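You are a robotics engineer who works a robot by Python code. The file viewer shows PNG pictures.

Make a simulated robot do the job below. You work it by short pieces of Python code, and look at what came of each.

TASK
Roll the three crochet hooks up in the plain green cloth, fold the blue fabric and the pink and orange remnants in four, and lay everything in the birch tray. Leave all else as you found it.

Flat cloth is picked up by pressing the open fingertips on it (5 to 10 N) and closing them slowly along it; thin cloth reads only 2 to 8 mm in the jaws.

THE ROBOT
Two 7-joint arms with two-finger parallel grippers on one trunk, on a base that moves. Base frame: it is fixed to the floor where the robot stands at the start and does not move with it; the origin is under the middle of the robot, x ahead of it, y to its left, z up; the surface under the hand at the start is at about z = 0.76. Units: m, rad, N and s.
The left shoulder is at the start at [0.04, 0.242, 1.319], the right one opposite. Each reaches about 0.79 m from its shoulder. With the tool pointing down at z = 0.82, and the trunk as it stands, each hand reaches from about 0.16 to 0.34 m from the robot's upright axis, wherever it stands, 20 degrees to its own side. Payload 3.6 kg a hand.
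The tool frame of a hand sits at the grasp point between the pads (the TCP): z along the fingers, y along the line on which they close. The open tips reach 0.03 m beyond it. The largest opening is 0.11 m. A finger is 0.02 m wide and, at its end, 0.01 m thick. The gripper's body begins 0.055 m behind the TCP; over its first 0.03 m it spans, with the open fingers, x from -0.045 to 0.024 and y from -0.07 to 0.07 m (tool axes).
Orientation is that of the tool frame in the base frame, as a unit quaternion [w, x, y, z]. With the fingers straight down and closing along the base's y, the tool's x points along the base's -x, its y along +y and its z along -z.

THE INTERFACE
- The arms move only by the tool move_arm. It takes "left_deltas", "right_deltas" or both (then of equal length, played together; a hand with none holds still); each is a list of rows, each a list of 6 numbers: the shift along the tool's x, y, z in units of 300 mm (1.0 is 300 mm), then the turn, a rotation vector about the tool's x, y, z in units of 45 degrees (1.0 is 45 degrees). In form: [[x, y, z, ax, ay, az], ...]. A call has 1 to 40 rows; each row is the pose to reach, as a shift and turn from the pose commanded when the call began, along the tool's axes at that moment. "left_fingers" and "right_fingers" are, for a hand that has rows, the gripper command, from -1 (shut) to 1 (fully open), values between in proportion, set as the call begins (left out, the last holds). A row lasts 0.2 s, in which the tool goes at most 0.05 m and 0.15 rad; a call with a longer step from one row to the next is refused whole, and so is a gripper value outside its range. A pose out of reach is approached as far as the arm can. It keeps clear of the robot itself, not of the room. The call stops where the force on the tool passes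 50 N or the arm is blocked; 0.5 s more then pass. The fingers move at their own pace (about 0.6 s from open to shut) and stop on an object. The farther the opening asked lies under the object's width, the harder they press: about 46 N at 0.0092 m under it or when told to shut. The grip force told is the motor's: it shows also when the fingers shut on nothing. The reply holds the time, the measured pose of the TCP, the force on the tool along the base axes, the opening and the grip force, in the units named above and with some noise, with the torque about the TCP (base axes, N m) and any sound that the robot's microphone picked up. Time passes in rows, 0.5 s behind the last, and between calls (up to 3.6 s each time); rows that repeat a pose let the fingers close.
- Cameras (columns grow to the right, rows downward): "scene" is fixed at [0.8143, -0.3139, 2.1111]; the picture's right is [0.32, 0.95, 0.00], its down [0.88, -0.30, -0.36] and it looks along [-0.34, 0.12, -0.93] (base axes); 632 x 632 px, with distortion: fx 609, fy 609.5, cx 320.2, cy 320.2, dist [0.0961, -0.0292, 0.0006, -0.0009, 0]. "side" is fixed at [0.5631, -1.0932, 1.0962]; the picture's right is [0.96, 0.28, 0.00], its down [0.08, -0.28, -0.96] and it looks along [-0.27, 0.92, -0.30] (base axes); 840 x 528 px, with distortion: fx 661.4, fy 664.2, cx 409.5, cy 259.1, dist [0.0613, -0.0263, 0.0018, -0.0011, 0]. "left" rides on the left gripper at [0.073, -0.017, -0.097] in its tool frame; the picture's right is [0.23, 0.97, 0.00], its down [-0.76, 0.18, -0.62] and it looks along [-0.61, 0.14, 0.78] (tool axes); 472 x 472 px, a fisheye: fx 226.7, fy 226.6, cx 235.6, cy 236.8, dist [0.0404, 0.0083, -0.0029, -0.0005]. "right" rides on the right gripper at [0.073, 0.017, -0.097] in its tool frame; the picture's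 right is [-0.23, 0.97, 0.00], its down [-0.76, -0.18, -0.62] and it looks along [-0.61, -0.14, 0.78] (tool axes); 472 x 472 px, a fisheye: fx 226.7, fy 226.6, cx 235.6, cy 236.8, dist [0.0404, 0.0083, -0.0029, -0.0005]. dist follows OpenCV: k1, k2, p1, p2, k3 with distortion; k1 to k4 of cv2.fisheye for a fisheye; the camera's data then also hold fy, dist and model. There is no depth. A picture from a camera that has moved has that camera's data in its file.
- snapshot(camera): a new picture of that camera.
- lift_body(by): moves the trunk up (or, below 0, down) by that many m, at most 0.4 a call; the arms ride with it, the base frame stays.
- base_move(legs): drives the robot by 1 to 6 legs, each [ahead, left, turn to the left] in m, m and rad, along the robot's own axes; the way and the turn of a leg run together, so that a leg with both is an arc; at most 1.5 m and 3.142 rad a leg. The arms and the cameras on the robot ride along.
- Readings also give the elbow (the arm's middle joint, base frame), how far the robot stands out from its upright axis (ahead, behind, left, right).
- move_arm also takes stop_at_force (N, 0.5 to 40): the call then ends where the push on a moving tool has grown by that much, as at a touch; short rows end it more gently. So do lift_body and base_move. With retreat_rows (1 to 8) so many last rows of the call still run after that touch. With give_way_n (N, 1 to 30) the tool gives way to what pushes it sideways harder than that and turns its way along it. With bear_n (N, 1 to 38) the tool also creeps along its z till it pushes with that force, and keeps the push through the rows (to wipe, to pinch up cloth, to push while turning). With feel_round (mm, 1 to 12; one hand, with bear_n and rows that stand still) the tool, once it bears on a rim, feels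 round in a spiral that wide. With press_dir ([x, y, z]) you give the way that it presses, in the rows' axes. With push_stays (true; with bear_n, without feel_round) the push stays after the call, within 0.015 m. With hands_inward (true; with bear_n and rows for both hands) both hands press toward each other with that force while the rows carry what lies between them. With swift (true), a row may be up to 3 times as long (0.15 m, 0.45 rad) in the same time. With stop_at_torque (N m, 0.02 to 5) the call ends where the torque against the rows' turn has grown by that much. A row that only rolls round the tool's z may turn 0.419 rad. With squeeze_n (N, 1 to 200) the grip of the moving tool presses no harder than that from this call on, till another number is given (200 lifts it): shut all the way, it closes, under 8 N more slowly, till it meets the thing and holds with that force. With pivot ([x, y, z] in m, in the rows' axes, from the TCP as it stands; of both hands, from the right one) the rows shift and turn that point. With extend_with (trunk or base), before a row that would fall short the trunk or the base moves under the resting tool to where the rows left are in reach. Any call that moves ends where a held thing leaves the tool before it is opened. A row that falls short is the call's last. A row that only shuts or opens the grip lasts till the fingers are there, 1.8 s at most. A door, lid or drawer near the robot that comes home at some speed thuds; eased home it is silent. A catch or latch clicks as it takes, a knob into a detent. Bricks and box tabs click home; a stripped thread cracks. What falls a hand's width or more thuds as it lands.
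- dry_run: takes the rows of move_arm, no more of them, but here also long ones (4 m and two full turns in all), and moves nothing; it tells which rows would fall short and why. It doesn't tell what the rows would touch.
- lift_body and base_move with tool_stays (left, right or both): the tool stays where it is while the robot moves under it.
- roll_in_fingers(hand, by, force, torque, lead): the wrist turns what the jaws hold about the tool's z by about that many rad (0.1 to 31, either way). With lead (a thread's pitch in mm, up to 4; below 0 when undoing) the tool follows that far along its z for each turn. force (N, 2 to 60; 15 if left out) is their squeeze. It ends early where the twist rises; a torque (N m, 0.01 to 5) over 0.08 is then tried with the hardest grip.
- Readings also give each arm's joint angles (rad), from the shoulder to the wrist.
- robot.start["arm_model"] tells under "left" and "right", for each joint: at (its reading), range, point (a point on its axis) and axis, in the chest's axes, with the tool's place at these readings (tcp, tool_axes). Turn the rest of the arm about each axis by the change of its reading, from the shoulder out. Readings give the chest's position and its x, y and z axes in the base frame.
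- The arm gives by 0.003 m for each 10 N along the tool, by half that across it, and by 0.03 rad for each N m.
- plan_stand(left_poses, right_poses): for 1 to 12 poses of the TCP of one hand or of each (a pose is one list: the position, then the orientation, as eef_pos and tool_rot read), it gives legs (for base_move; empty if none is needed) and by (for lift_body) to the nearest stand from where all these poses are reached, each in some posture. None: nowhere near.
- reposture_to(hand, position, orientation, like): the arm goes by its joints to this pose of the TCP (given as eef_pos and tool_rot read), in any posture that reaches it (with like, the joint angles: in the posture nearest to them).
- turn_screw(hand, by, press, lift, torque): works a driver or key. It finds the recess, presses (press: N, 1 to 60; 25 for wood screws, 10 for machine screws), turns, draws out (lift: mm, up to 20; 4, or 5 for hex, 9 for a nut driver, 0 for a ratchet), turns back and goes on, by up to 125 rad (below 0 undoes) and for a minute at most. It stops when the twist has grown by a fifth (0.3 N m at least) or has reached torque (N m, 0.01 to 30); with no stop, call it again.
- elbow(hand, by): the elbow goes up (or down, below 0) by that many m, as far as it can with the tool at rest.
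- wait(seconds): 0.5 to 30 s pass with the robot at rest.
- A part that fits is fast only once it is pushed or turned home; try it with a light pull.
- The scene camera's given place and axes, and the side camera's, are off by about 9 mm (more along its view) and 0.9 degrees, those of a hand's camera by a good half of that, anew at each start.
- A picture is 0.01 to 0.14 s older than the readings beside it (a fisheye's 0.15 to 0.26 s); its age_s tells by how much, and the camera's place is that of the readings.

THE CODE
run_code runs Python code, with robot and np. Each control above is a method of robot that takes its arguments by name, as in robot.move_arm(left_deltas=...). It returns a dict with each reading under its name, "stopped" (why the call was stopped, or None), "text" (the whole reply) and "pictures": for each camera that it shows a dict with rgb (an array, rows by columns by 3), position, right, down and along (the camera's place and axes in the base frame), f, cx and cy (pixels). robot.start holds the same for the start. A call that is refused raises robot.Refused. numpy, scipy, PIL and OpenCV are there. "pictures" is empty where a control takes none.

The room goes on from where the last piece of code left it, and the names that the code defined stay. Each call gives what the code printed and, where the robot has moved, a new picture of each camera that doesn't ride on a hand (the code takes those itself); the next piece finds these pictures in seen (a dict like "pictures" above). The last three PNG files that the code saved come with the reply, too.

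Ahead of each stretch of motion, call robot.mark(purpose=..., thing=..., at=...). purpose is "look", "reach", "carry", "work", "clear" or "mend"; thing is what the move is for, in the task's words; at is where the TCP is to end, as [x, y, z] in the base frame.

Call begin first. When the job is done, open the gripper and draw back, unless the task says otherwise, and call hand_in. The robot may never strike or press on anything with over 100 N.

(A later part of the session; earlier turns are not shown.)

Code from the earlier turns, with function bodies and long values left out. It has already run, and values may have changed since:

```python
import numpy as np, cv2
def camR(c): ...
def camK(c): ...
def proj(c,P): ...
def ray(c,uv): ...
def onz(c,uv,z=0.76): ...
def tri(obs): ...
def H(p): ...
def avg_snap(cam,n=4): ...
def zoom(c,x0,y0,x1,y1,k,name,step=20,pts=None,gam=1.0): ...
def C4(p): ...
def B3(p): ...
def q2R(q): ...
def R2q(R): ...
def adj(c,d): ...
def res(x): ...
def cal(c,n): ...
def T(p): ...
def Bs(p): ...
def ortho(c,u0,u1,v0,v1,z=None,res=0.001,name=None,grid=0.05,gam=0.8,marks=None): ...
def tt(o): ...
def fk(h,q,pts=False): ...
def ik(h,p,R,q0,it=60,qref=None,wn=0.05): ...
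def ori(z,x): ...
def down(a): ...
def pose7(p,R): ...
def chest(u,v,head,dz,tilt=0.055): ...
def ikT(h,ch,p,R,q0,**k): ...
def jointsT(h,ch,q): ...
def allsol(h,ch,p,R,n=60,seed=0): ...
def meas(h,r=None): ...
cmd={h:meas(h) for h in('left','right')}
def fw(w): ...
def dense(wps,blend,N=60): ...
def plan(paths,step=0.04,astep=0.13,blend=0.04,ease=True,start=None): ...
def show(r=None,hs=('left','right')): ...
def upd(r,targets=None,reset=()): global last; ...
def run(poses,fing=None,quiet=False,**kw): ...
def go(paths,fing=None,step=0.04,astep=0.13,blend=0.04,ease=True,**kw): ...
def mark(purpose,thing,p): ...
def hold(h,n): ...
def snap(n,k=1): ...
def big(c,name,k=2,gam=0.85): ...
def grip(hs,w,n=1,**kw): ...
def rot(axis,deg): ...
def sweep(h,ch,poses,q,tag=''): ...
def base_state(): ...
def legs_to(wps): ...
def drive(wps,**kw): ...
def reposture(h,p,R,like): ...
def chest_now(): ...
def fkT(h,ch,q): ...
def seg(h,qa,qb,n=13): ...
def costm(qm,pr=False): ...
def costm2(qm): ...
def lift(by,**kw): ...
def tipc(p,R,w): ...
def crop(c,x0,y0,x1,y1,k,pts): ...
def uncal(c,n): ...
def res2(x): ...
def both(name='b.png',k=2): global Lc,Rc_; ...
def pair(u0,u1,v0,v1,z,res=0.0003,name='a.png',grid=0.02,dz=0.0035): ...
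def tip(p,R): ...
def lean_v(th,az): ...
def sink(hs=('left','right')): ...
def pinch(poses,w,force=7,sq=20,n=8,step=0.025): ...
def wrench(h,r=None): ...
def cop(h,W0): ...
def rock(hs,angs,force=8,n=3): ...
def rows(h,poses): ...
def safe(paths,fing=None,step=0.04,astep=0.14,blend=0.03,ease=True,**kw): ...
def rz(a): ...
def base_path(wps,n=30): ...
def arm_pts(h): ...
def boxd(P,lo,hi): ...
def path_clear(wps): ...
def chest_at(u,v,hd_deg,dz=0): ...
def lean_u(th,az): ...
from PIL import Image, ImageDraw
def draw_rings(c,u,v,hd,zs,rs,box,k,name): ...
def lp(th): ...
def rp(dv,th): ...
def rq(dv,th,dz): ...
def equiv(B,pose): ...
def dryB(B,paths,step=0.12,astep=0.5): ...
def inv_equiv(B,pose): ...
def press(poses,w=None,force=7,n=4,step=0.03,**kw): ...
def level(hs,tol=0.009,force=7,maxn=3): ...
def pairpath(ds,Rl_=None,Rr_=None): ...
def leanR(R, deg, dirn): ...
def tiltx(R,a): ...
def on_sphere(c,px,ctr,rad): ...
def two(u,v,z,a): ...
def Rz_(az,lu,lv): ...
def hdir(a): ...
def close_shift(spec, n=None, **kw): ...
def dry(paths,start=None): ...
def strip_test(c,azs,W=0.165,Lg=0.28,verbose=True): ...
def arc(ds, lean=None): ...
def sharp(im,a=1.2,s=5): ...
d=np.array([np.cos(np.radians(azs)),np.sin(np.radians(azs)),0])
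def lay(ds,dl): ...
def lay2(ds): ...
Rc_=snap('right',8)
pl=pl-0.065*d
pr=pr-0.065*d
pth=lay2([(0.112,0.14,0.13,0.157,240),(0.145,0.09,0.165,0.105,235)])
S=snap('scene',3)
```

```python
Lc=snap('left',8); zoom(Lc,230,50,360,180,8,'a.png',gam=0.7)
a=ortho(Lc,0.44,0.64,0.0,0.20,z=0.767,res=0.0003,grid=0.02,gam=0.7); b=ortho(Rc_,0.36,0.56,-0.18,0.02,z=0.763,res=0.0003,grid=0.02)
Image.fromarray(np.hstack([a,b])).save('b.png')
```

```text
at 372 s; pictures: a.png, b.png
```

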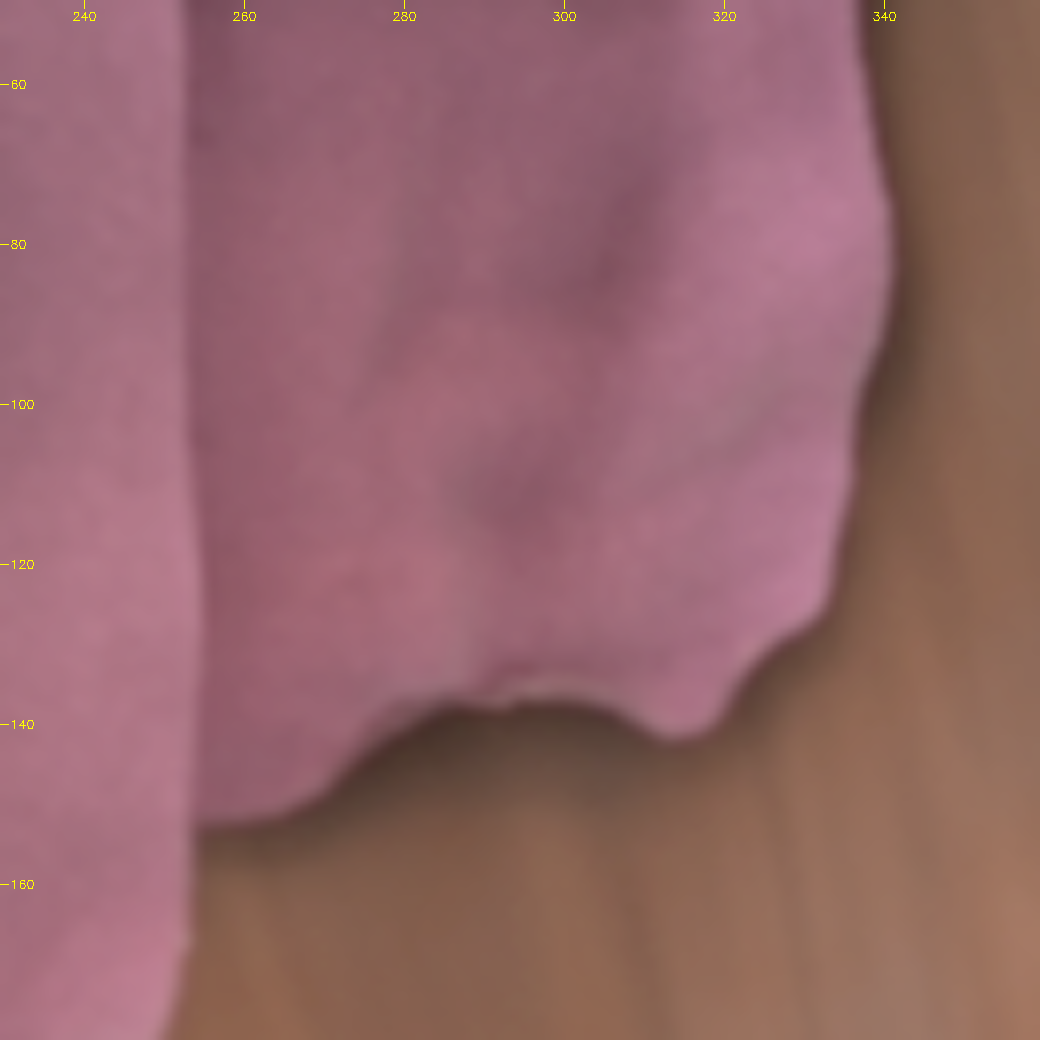

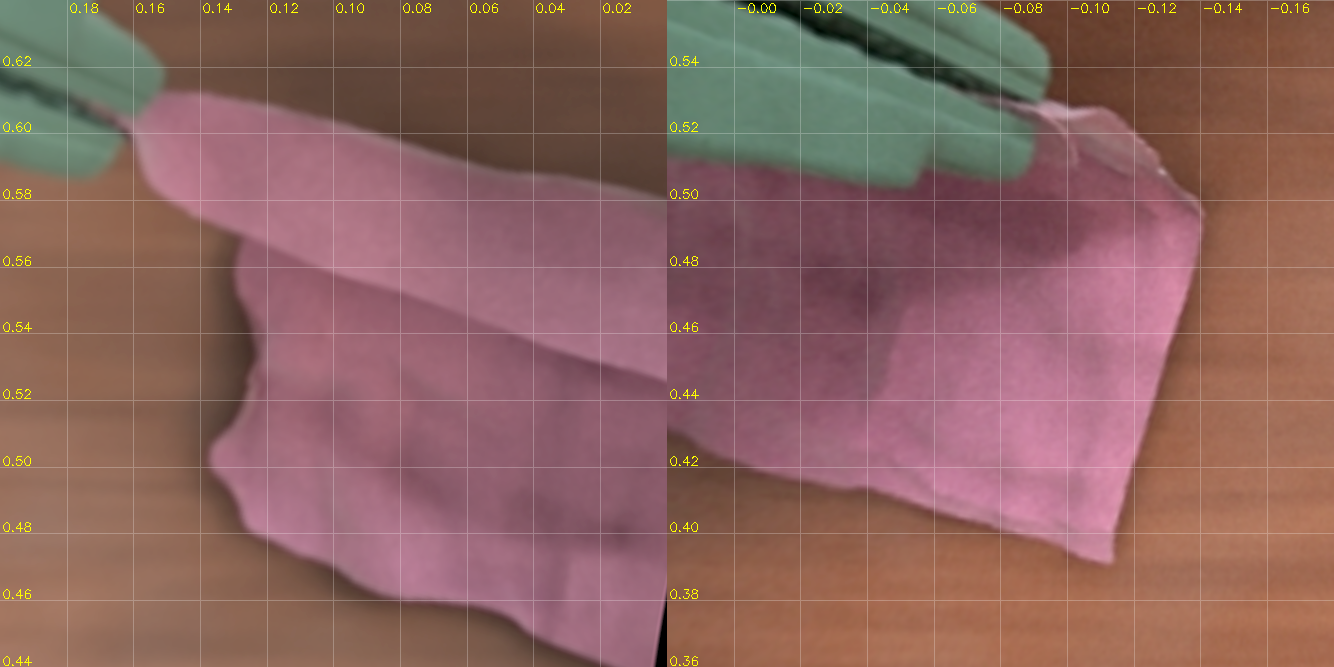

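```python
r0=cmd['right'][0].copy(); l0=cmd['left'][0].copy()
rf=np.array([0.429,-0.110,0.802]); lf=np.array([0.494,0.139,0.807])
def mix(a,b,s,z): p=a+(b-a)*s; p[2]=z; return p
pth={'right':[(mix(r0,rf,0.42,0.866),down(256)),(mix(r0,rf,0.80,0.836),down(255)),(rf,down(254))],
     'left':[(mix(l0,lf,0.42,0.886),down(238)),(mix(l0,lf,0.80,0.850),down(240)),(lf,down(242))]}
mark('work','pink remnant',lf)
r=safe(pth,step=0.016,blend=0.02)
both('b.png')
a=ortho(Lc,0.44,0.64,0.0,0.20,z=0.769,res=0.0003,grid=0.02,gam=0.7); b=ortho(Rc_,0.36,0.56,-0.18,0.02,z=0.765,res=0.0003,grid=0.02)
Image.fromarray(np.hstack([a,b])).save('a.png')
```

```text
t 374.1 stopped: None
  right p [ 0.4286 -0.1103  0.802 ] z [-0.002  0.004 -1.   ] x [-0.277 -0.961 -0.004] w 0.0018 g 18.4 F [0.6 0.9 0.3] q [ 0.6   0.75 -0.95  2.06  1.49 -2.04  0.36] el [ 0.25 -0.34  0.99]
  left p [0.4949 0.1387 0.8071] z [ 0.001  0.001 -1.   ] x [-0.473 -0.881 -0.002] w 0.0016 g 19.1 F [ 0.1 -0.1  0.9] q [ 1.83  0.05 -2.42  1.68  1.86 -0.84  2.89] el [0.47 0.33 1.21]
   left joints allow a turn about the tool's z of: [5.934, -0.175] | right joints allow a turn about the tool's z of: [2.618, -3.316]
at 374 s; pictures: scene, side, b.png, a.png
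```

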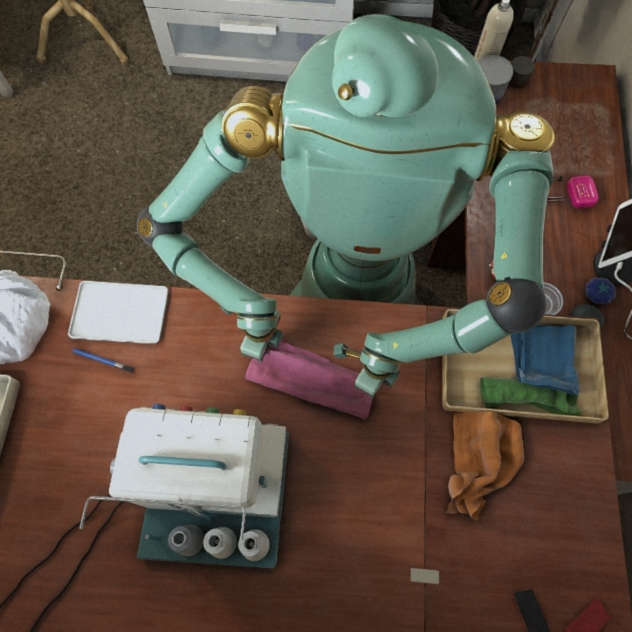

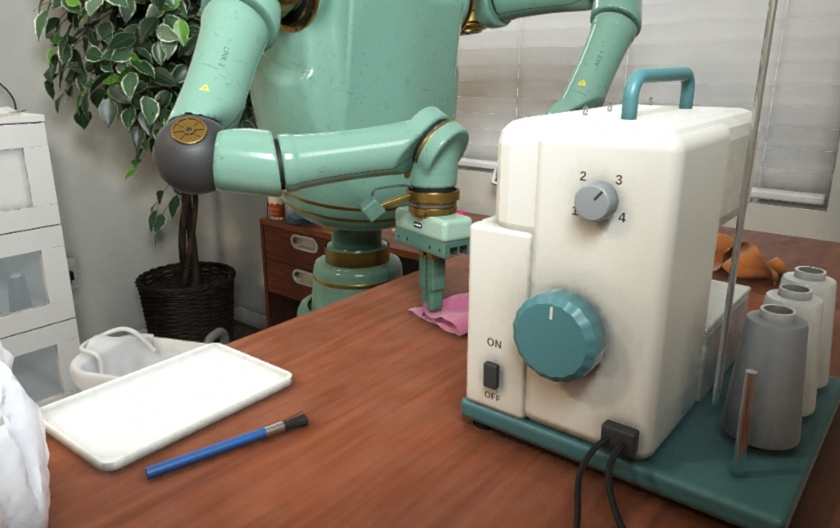

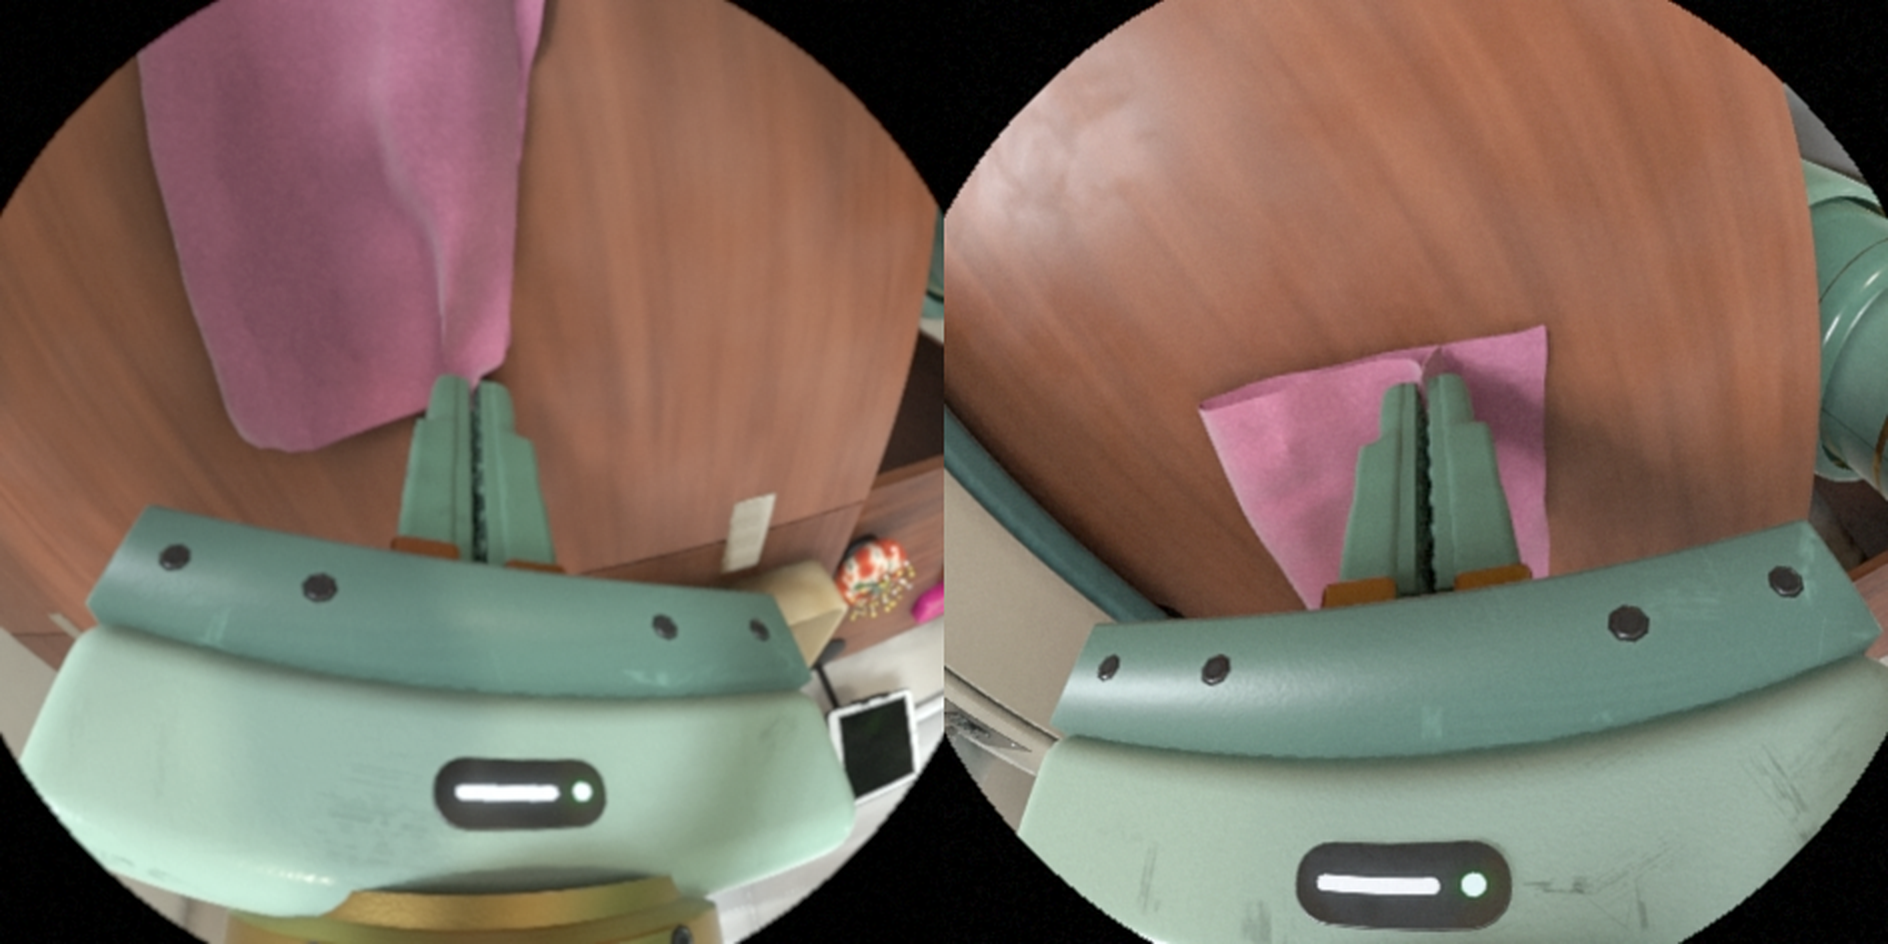

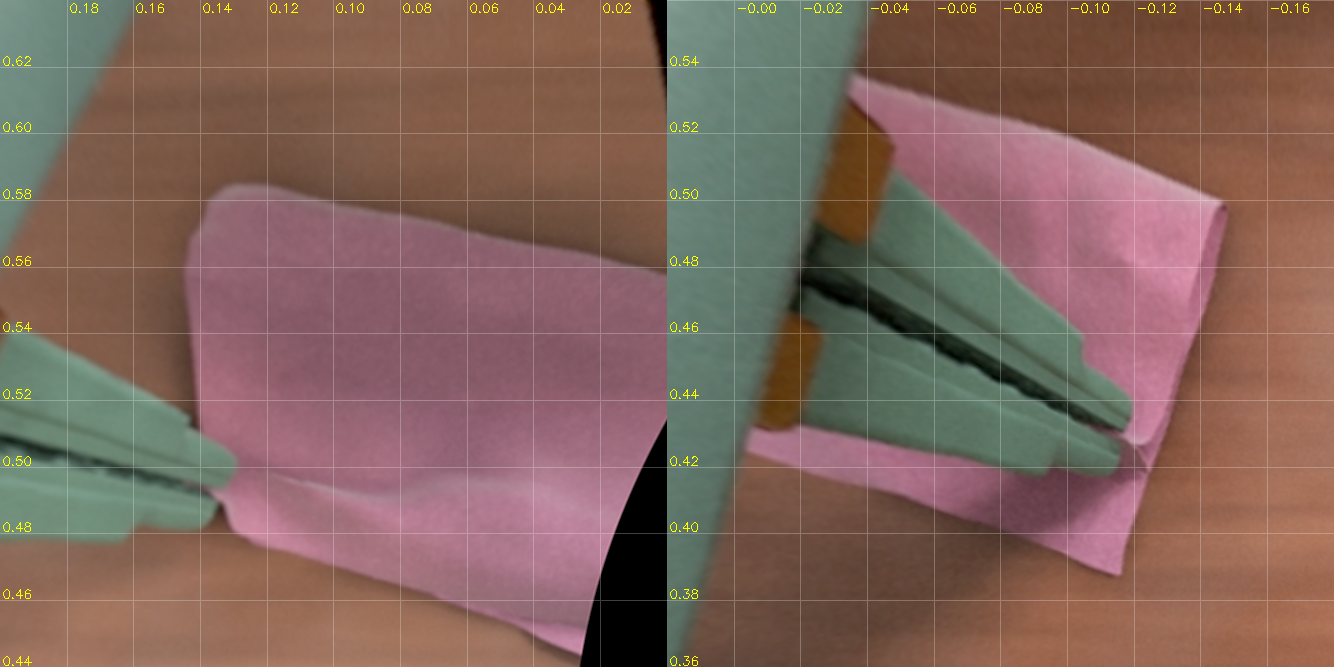

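```python
azs=73; d=np.array([np.cos(np.radians(azs)),np.sin(np.radians(azs)),0]); nn=np.array([d[1],-d[0],0])
r0,Rr=cmd['right']; l0,Rl=cmd['left']
mark('clear','pink remnant',l0-0.02*nn+[0,0,0.055])
pth={'right':[(r0-0.003*nn+[0,0,-0.001],Rr),(r0-0.013*nn+[0,0,-0.003],Rr),(r0-0.038*nn+[0,0,-0.002],Rr),(r0-0.042*nn+[0,0,0.06],Rr)],
     'left':[(l0-0.002*nn,Rl),(l0-0.011*nn+0.002*d,Rl),(l0-0.024*nn+0.008*d+[0,0,0.002],Rl),(l0-0.024*nn+0.01*d+[0,0,0.06],down(236))]}
r=safe(pth,{'left':0.028,'right':0.028},step=0.010,blend=0.007)
both('b.png'); S=snap('scene',3); ortho(S,0.32,0.66,-0.2,0.22,z=0.767,res=0.0004,name='a.png')
```

```text
t 376.9 stopped: None
  right p [ 0.3887 -0.0976  0.8627] z [-0.003  0.003 -1.   ] x [-0.275 -0.961 -0.002] w 0.0278 g 0.0 F [0.2 0.7 0.2] q [ 0.69  0.82 -1.    2.31  1.73 -2.24  0.68] el [ 0.26 -0.35  1.01]
  left p [0.474  0.1558 0.8674] z [ 0.004 -0.002 -1.   ] x [-0.556 -0.831 -0.001] w 0.0276 g 0.0 F [-0.  -0.2  0.2] q [ 1.94  0.2  -2.3   1.91  1.84 -1.    2.92] el [0.47 0.38 1.25]
   left joints allow a turn about the tool's z of: [6.109, -0.175] | right joints allow a turn about the tool's z of: [2.269, -3.84]
at 377 s; pictures: scene, side, b.png, a.png
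```

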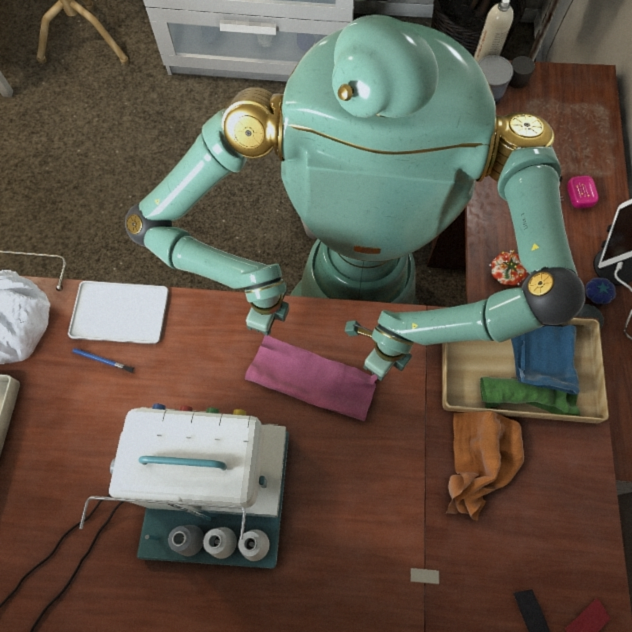

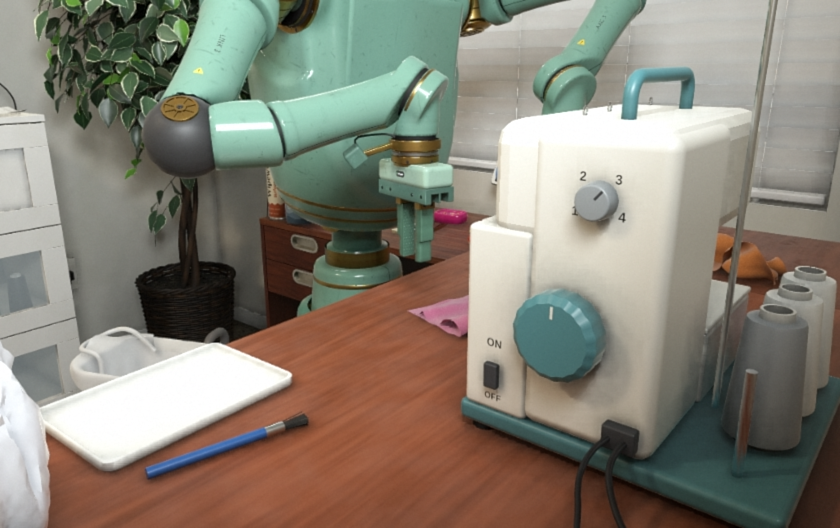

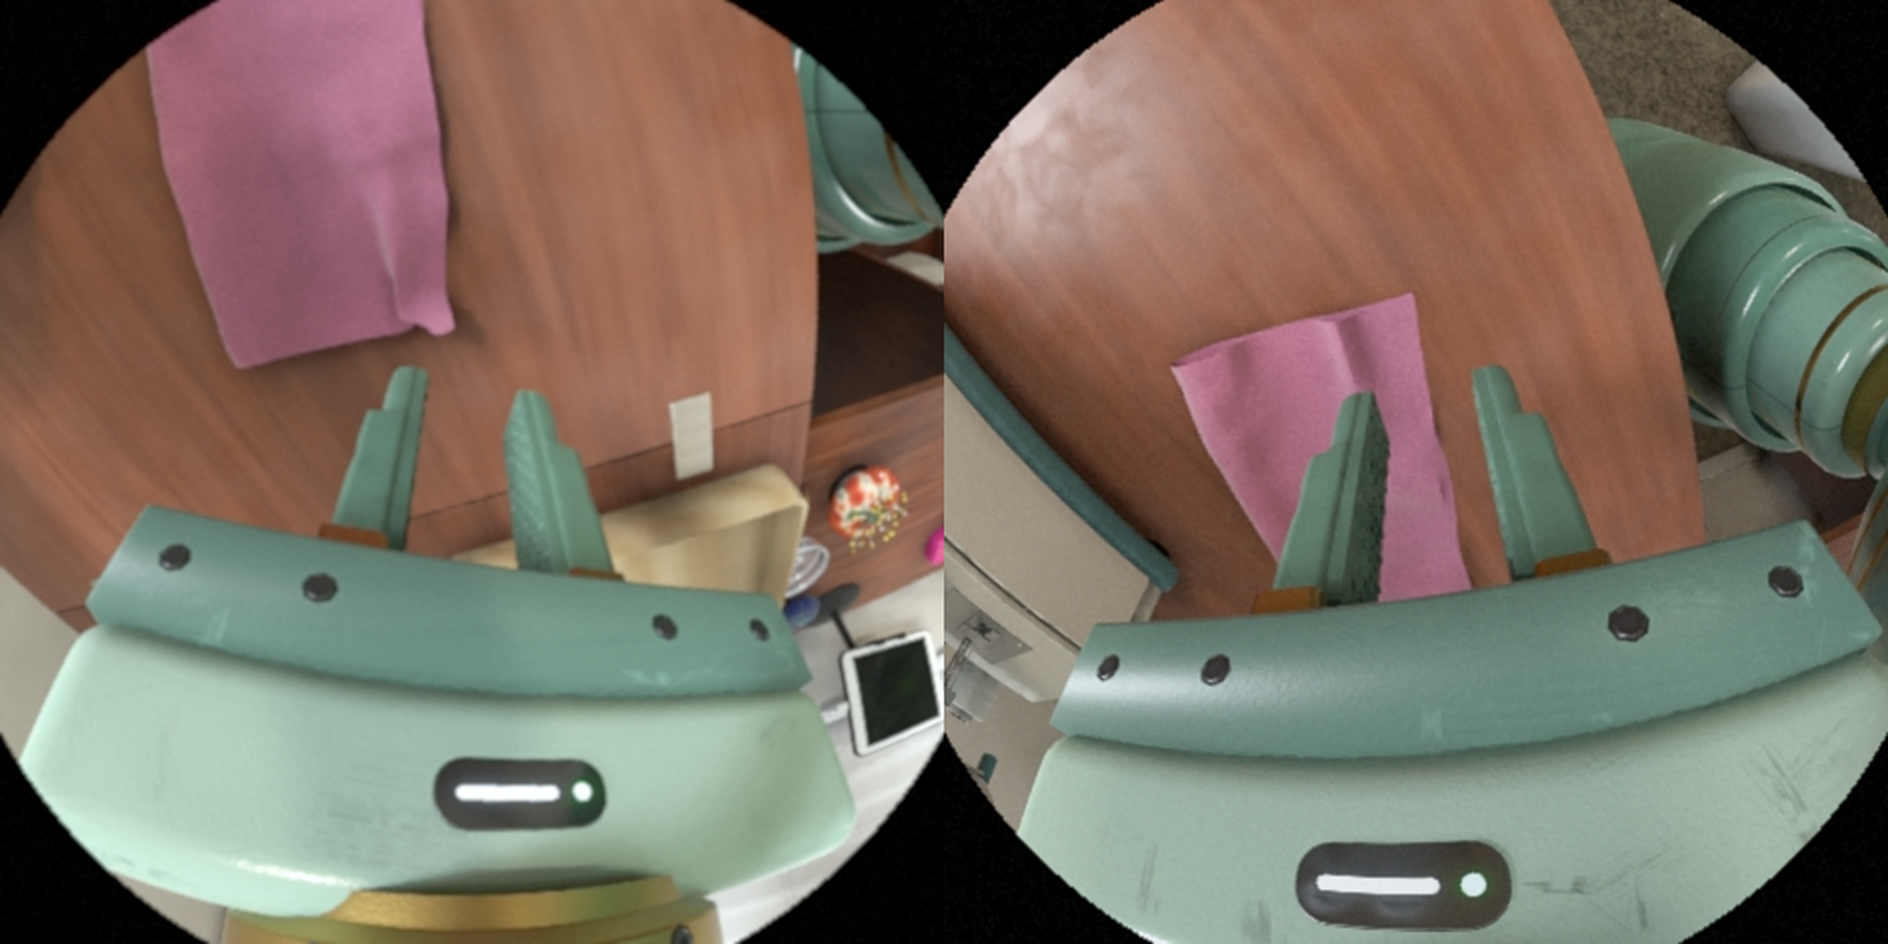

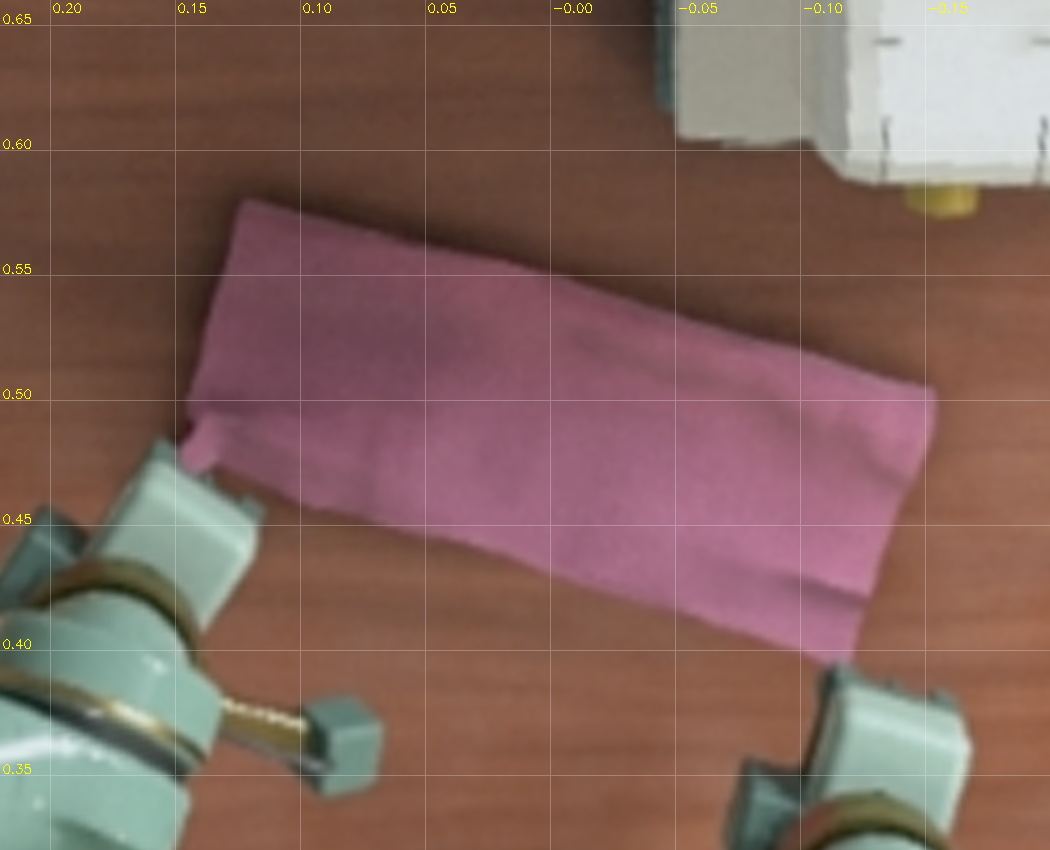

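```python
mark('reach','pink remnant',[0.518,0.13,0.84])
r=safe({'left':[(np.array([0.52,0.24,0.89]),down(160)),(np.array([0.57,0.275,0.88]),down(75))],
        'right':[(np.array([0.44,-0.01,0.87]),down(210)),(np.array([0.512,0.125,0.84]),down(166))]},{'right':0.055,'left':0.046},step=0.04,astep=0.14,blend=0.06)
both('b.png'); pair(0.44,0.62,0.04,0.22,0.767,res=0.00025,name='a.png')
```

```text
t 381.8 stopped: None
  left p [0.5704 0.2749 0.8799] z [-0.004  0.001 -1.   ] x [ 0.264  0.965 -0.   ] w 0.0455 g 0.1 F [-0.3 -0.4  0.1] q [ 1.7   0.64 -1.96  1.7   1.91 -1.4  -0.31] el [0.43 0.5  1.18]
  right p [0.5115 0.1251 0.8396] z [ 0.    -0.002 -1.   ] x [-0.971  0.24  -0.001] w 0.055 g 0.1 F [-0.3  0.6  0.4] q [ 1.02  0.05 -1.24  1.45  1.58 -2.14  2.16] el [ 0.38 -0.13  1.01]
   left joints allow a turn about the tool's z of: [2.793, -3.491] | right joints allow a turn about the tool's z of: [0.873, -5.061]
at 382 s; pictures: scene, side, b.png, a.png
```

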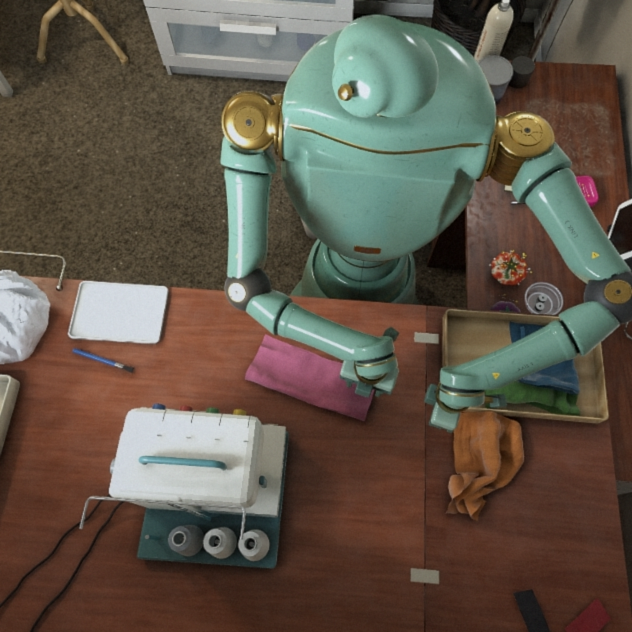

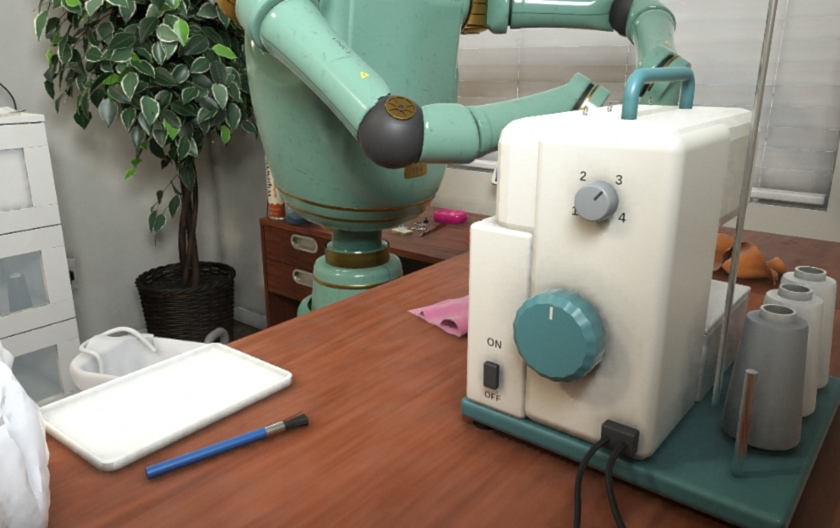

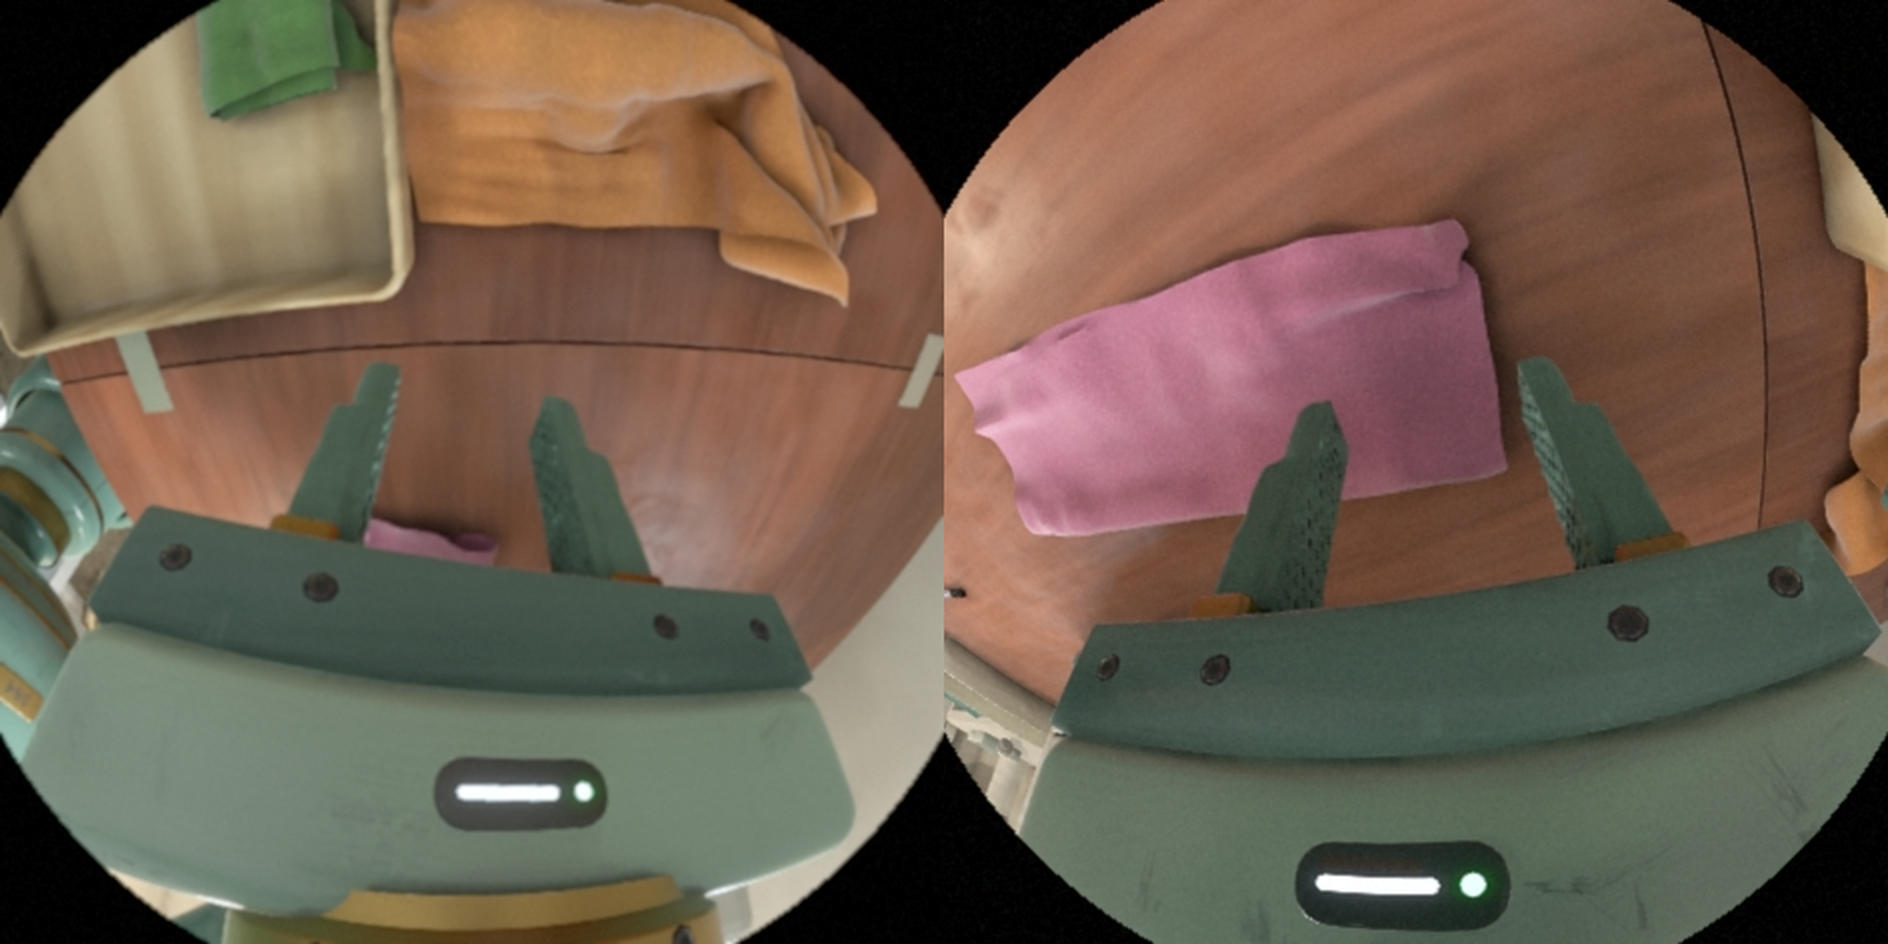

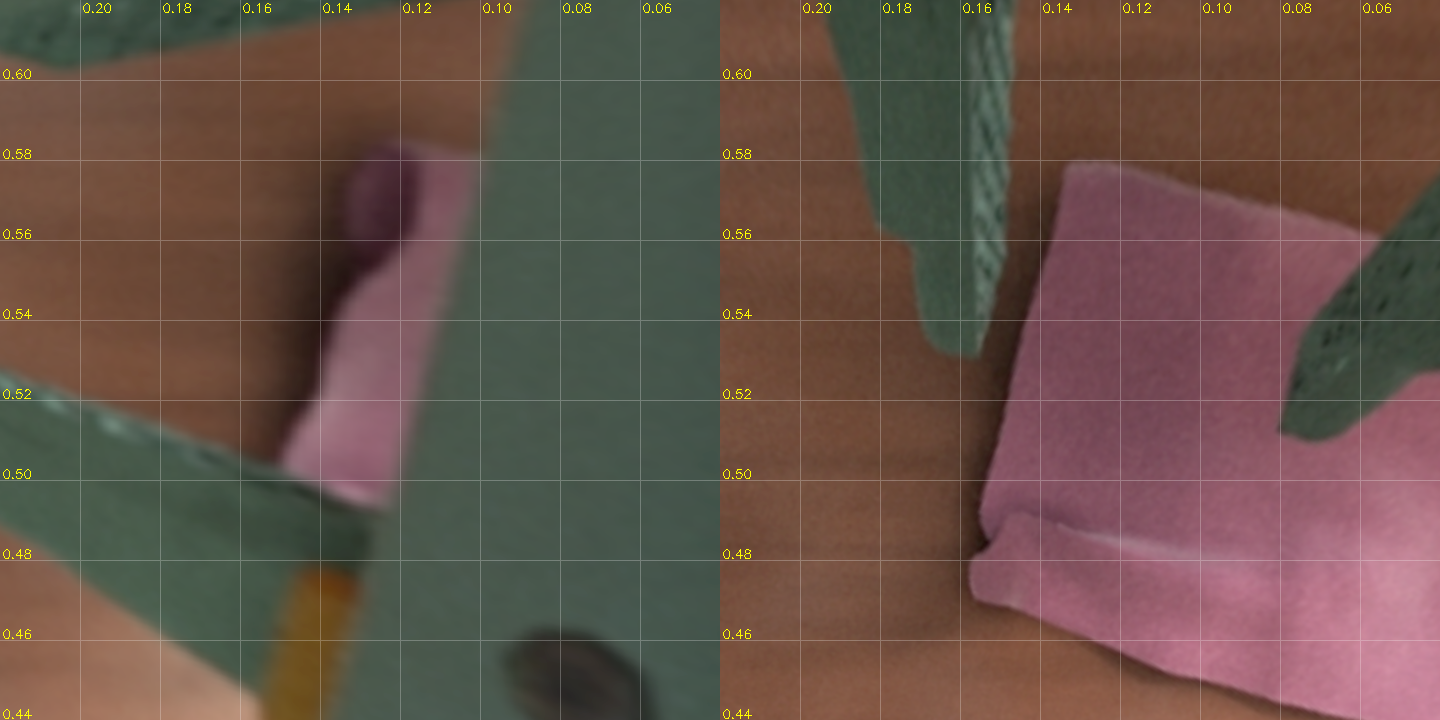

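```python
azs=76; d=np.array([np.cos(np.radians(azs)),np.sin(np.radians(azs)),0]); nn=np.array([d[1],-d[0],0])
Er=np.array([0.521,0.149,0]); Rr=leanR(down(azs+90),1.8,d)
tr=Er-0.013*d+[0,0,0.767]
mark('reach','pink remnant',tip(tr,Rr)[0])
r=press({'right':[tip(tr+[0,0,0.022],Rr),tip(tr,Rr)]},w=0.048,force=5,n=4,step=0.02)
both('b.png')
```

```text
t 384.2 stopped: None
  right p [0.518  0.1376 0.7907] z [-0.01  -0.029 -1.   ] x [-0.971  0.24   0.003] w 0.0478 g 0.1 F [-1.   1.7  1.9] q [ 0.98 -0.04 -1.26  1.24  1.43 -1.99  2.  ] el [ 0.37 -0.11  1.  ]
   right joints allow a turn about the tool's z of: [1.047, -4.887]
right W0 [-0.1612  0.9077  0.2   ] cop [0.0386 0.0493] [ 1.0604  0.5356 -1.7142]
at 384 s; pictures: scene, side, b.png
```

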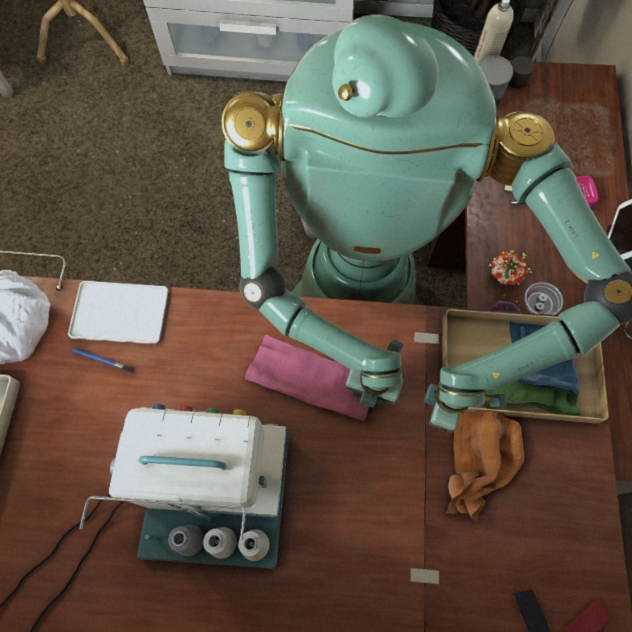

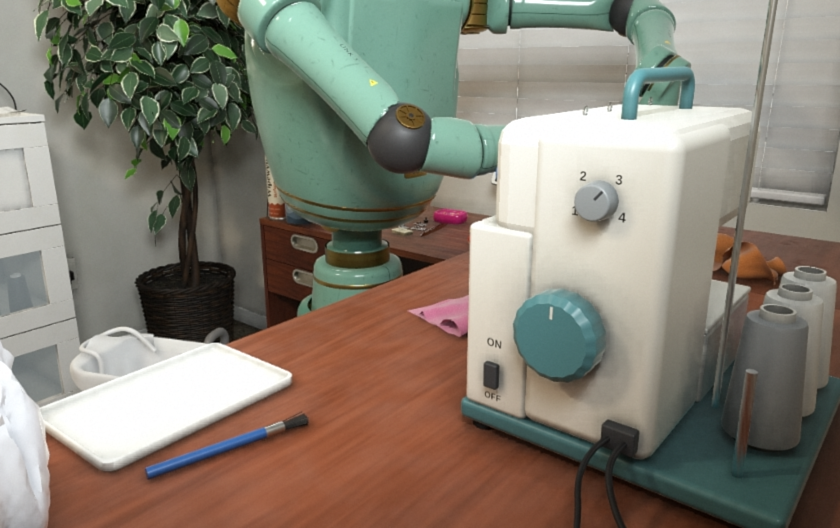

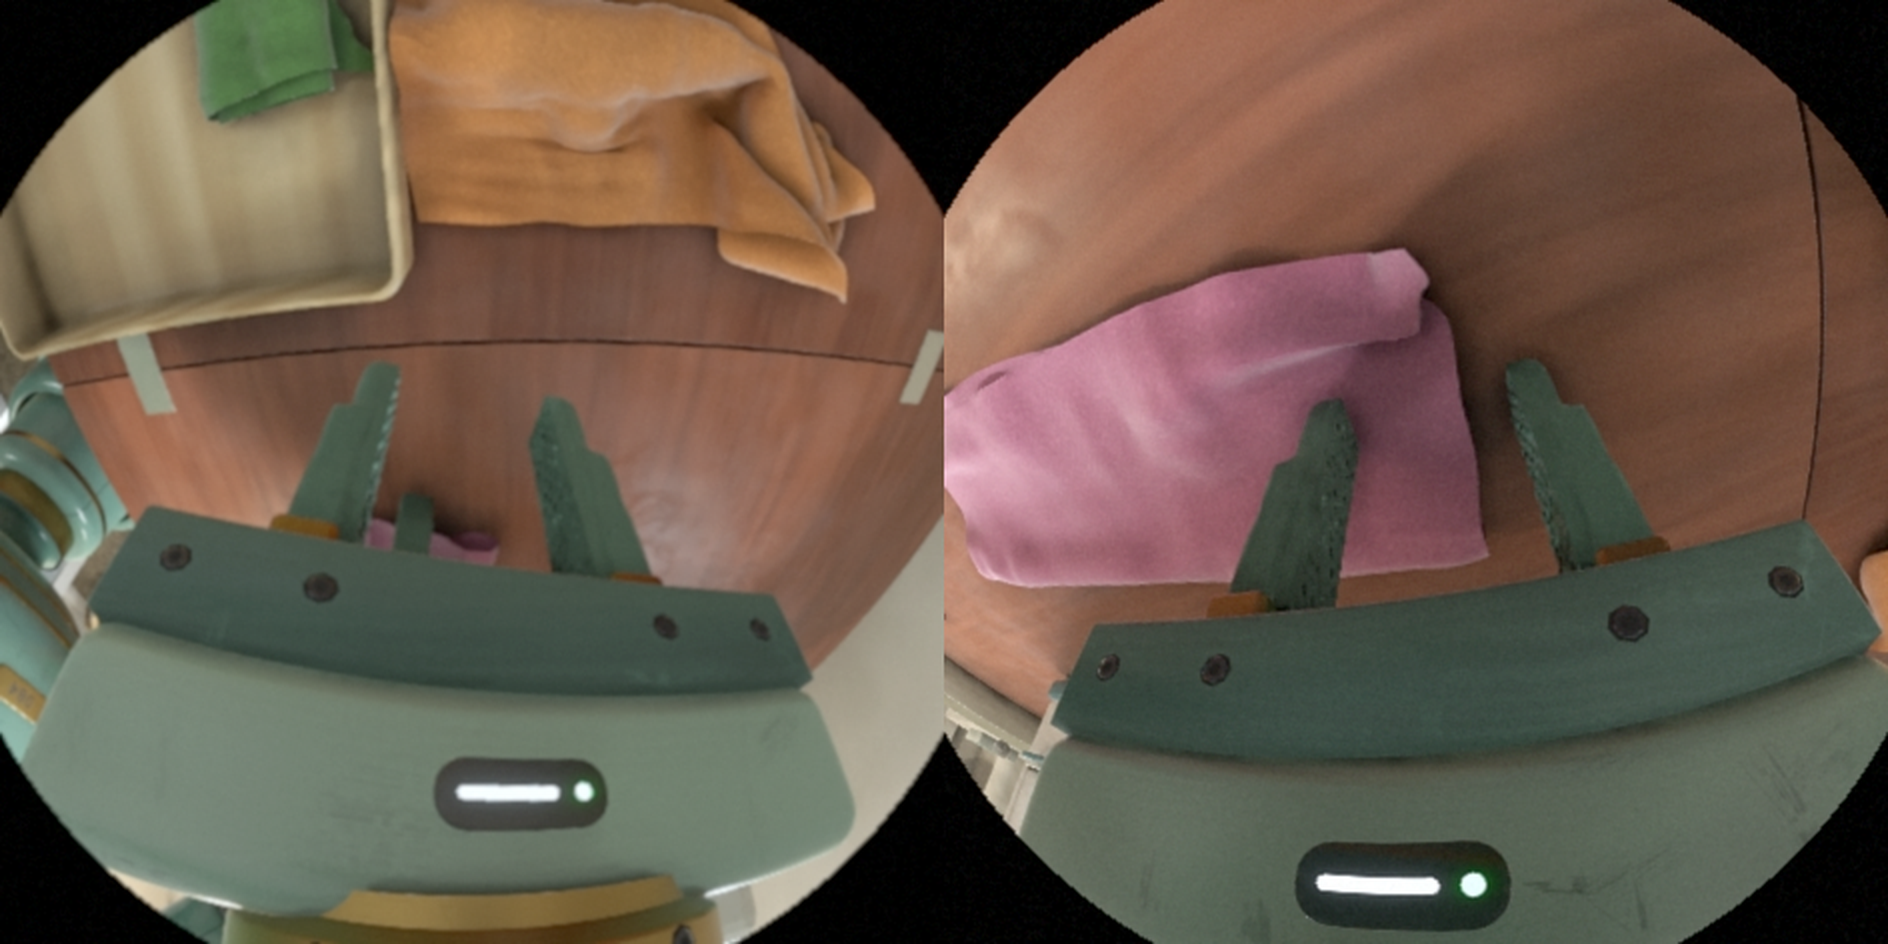

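```python
r=close_shift({'right':(-0.0225*d,0.048)},squeeze_n=20,bear_n=5)
Rc_=snap('right',3); zoom(Rc_,60,90,360,310,4,'a.png',gam=0.8)
```

```text
t 387.4 stopped: None
  right p [0.5126 0.1163 0.7905] z [-0.008 -0.029 -1.   ] x [-0.971  0.24   0.001] w 0.0021 g 18.9 F [0.8 1.5 3.8] q [ 0.96  0.04 -1.26  1.34  1.44 -2.01  2.03] el [ 0.37 -0.13  0.99]
   right joints allow a turn about the tool's z of: [1.047, -4.887]
at 387 s; pictures: scene, side, a.png
```

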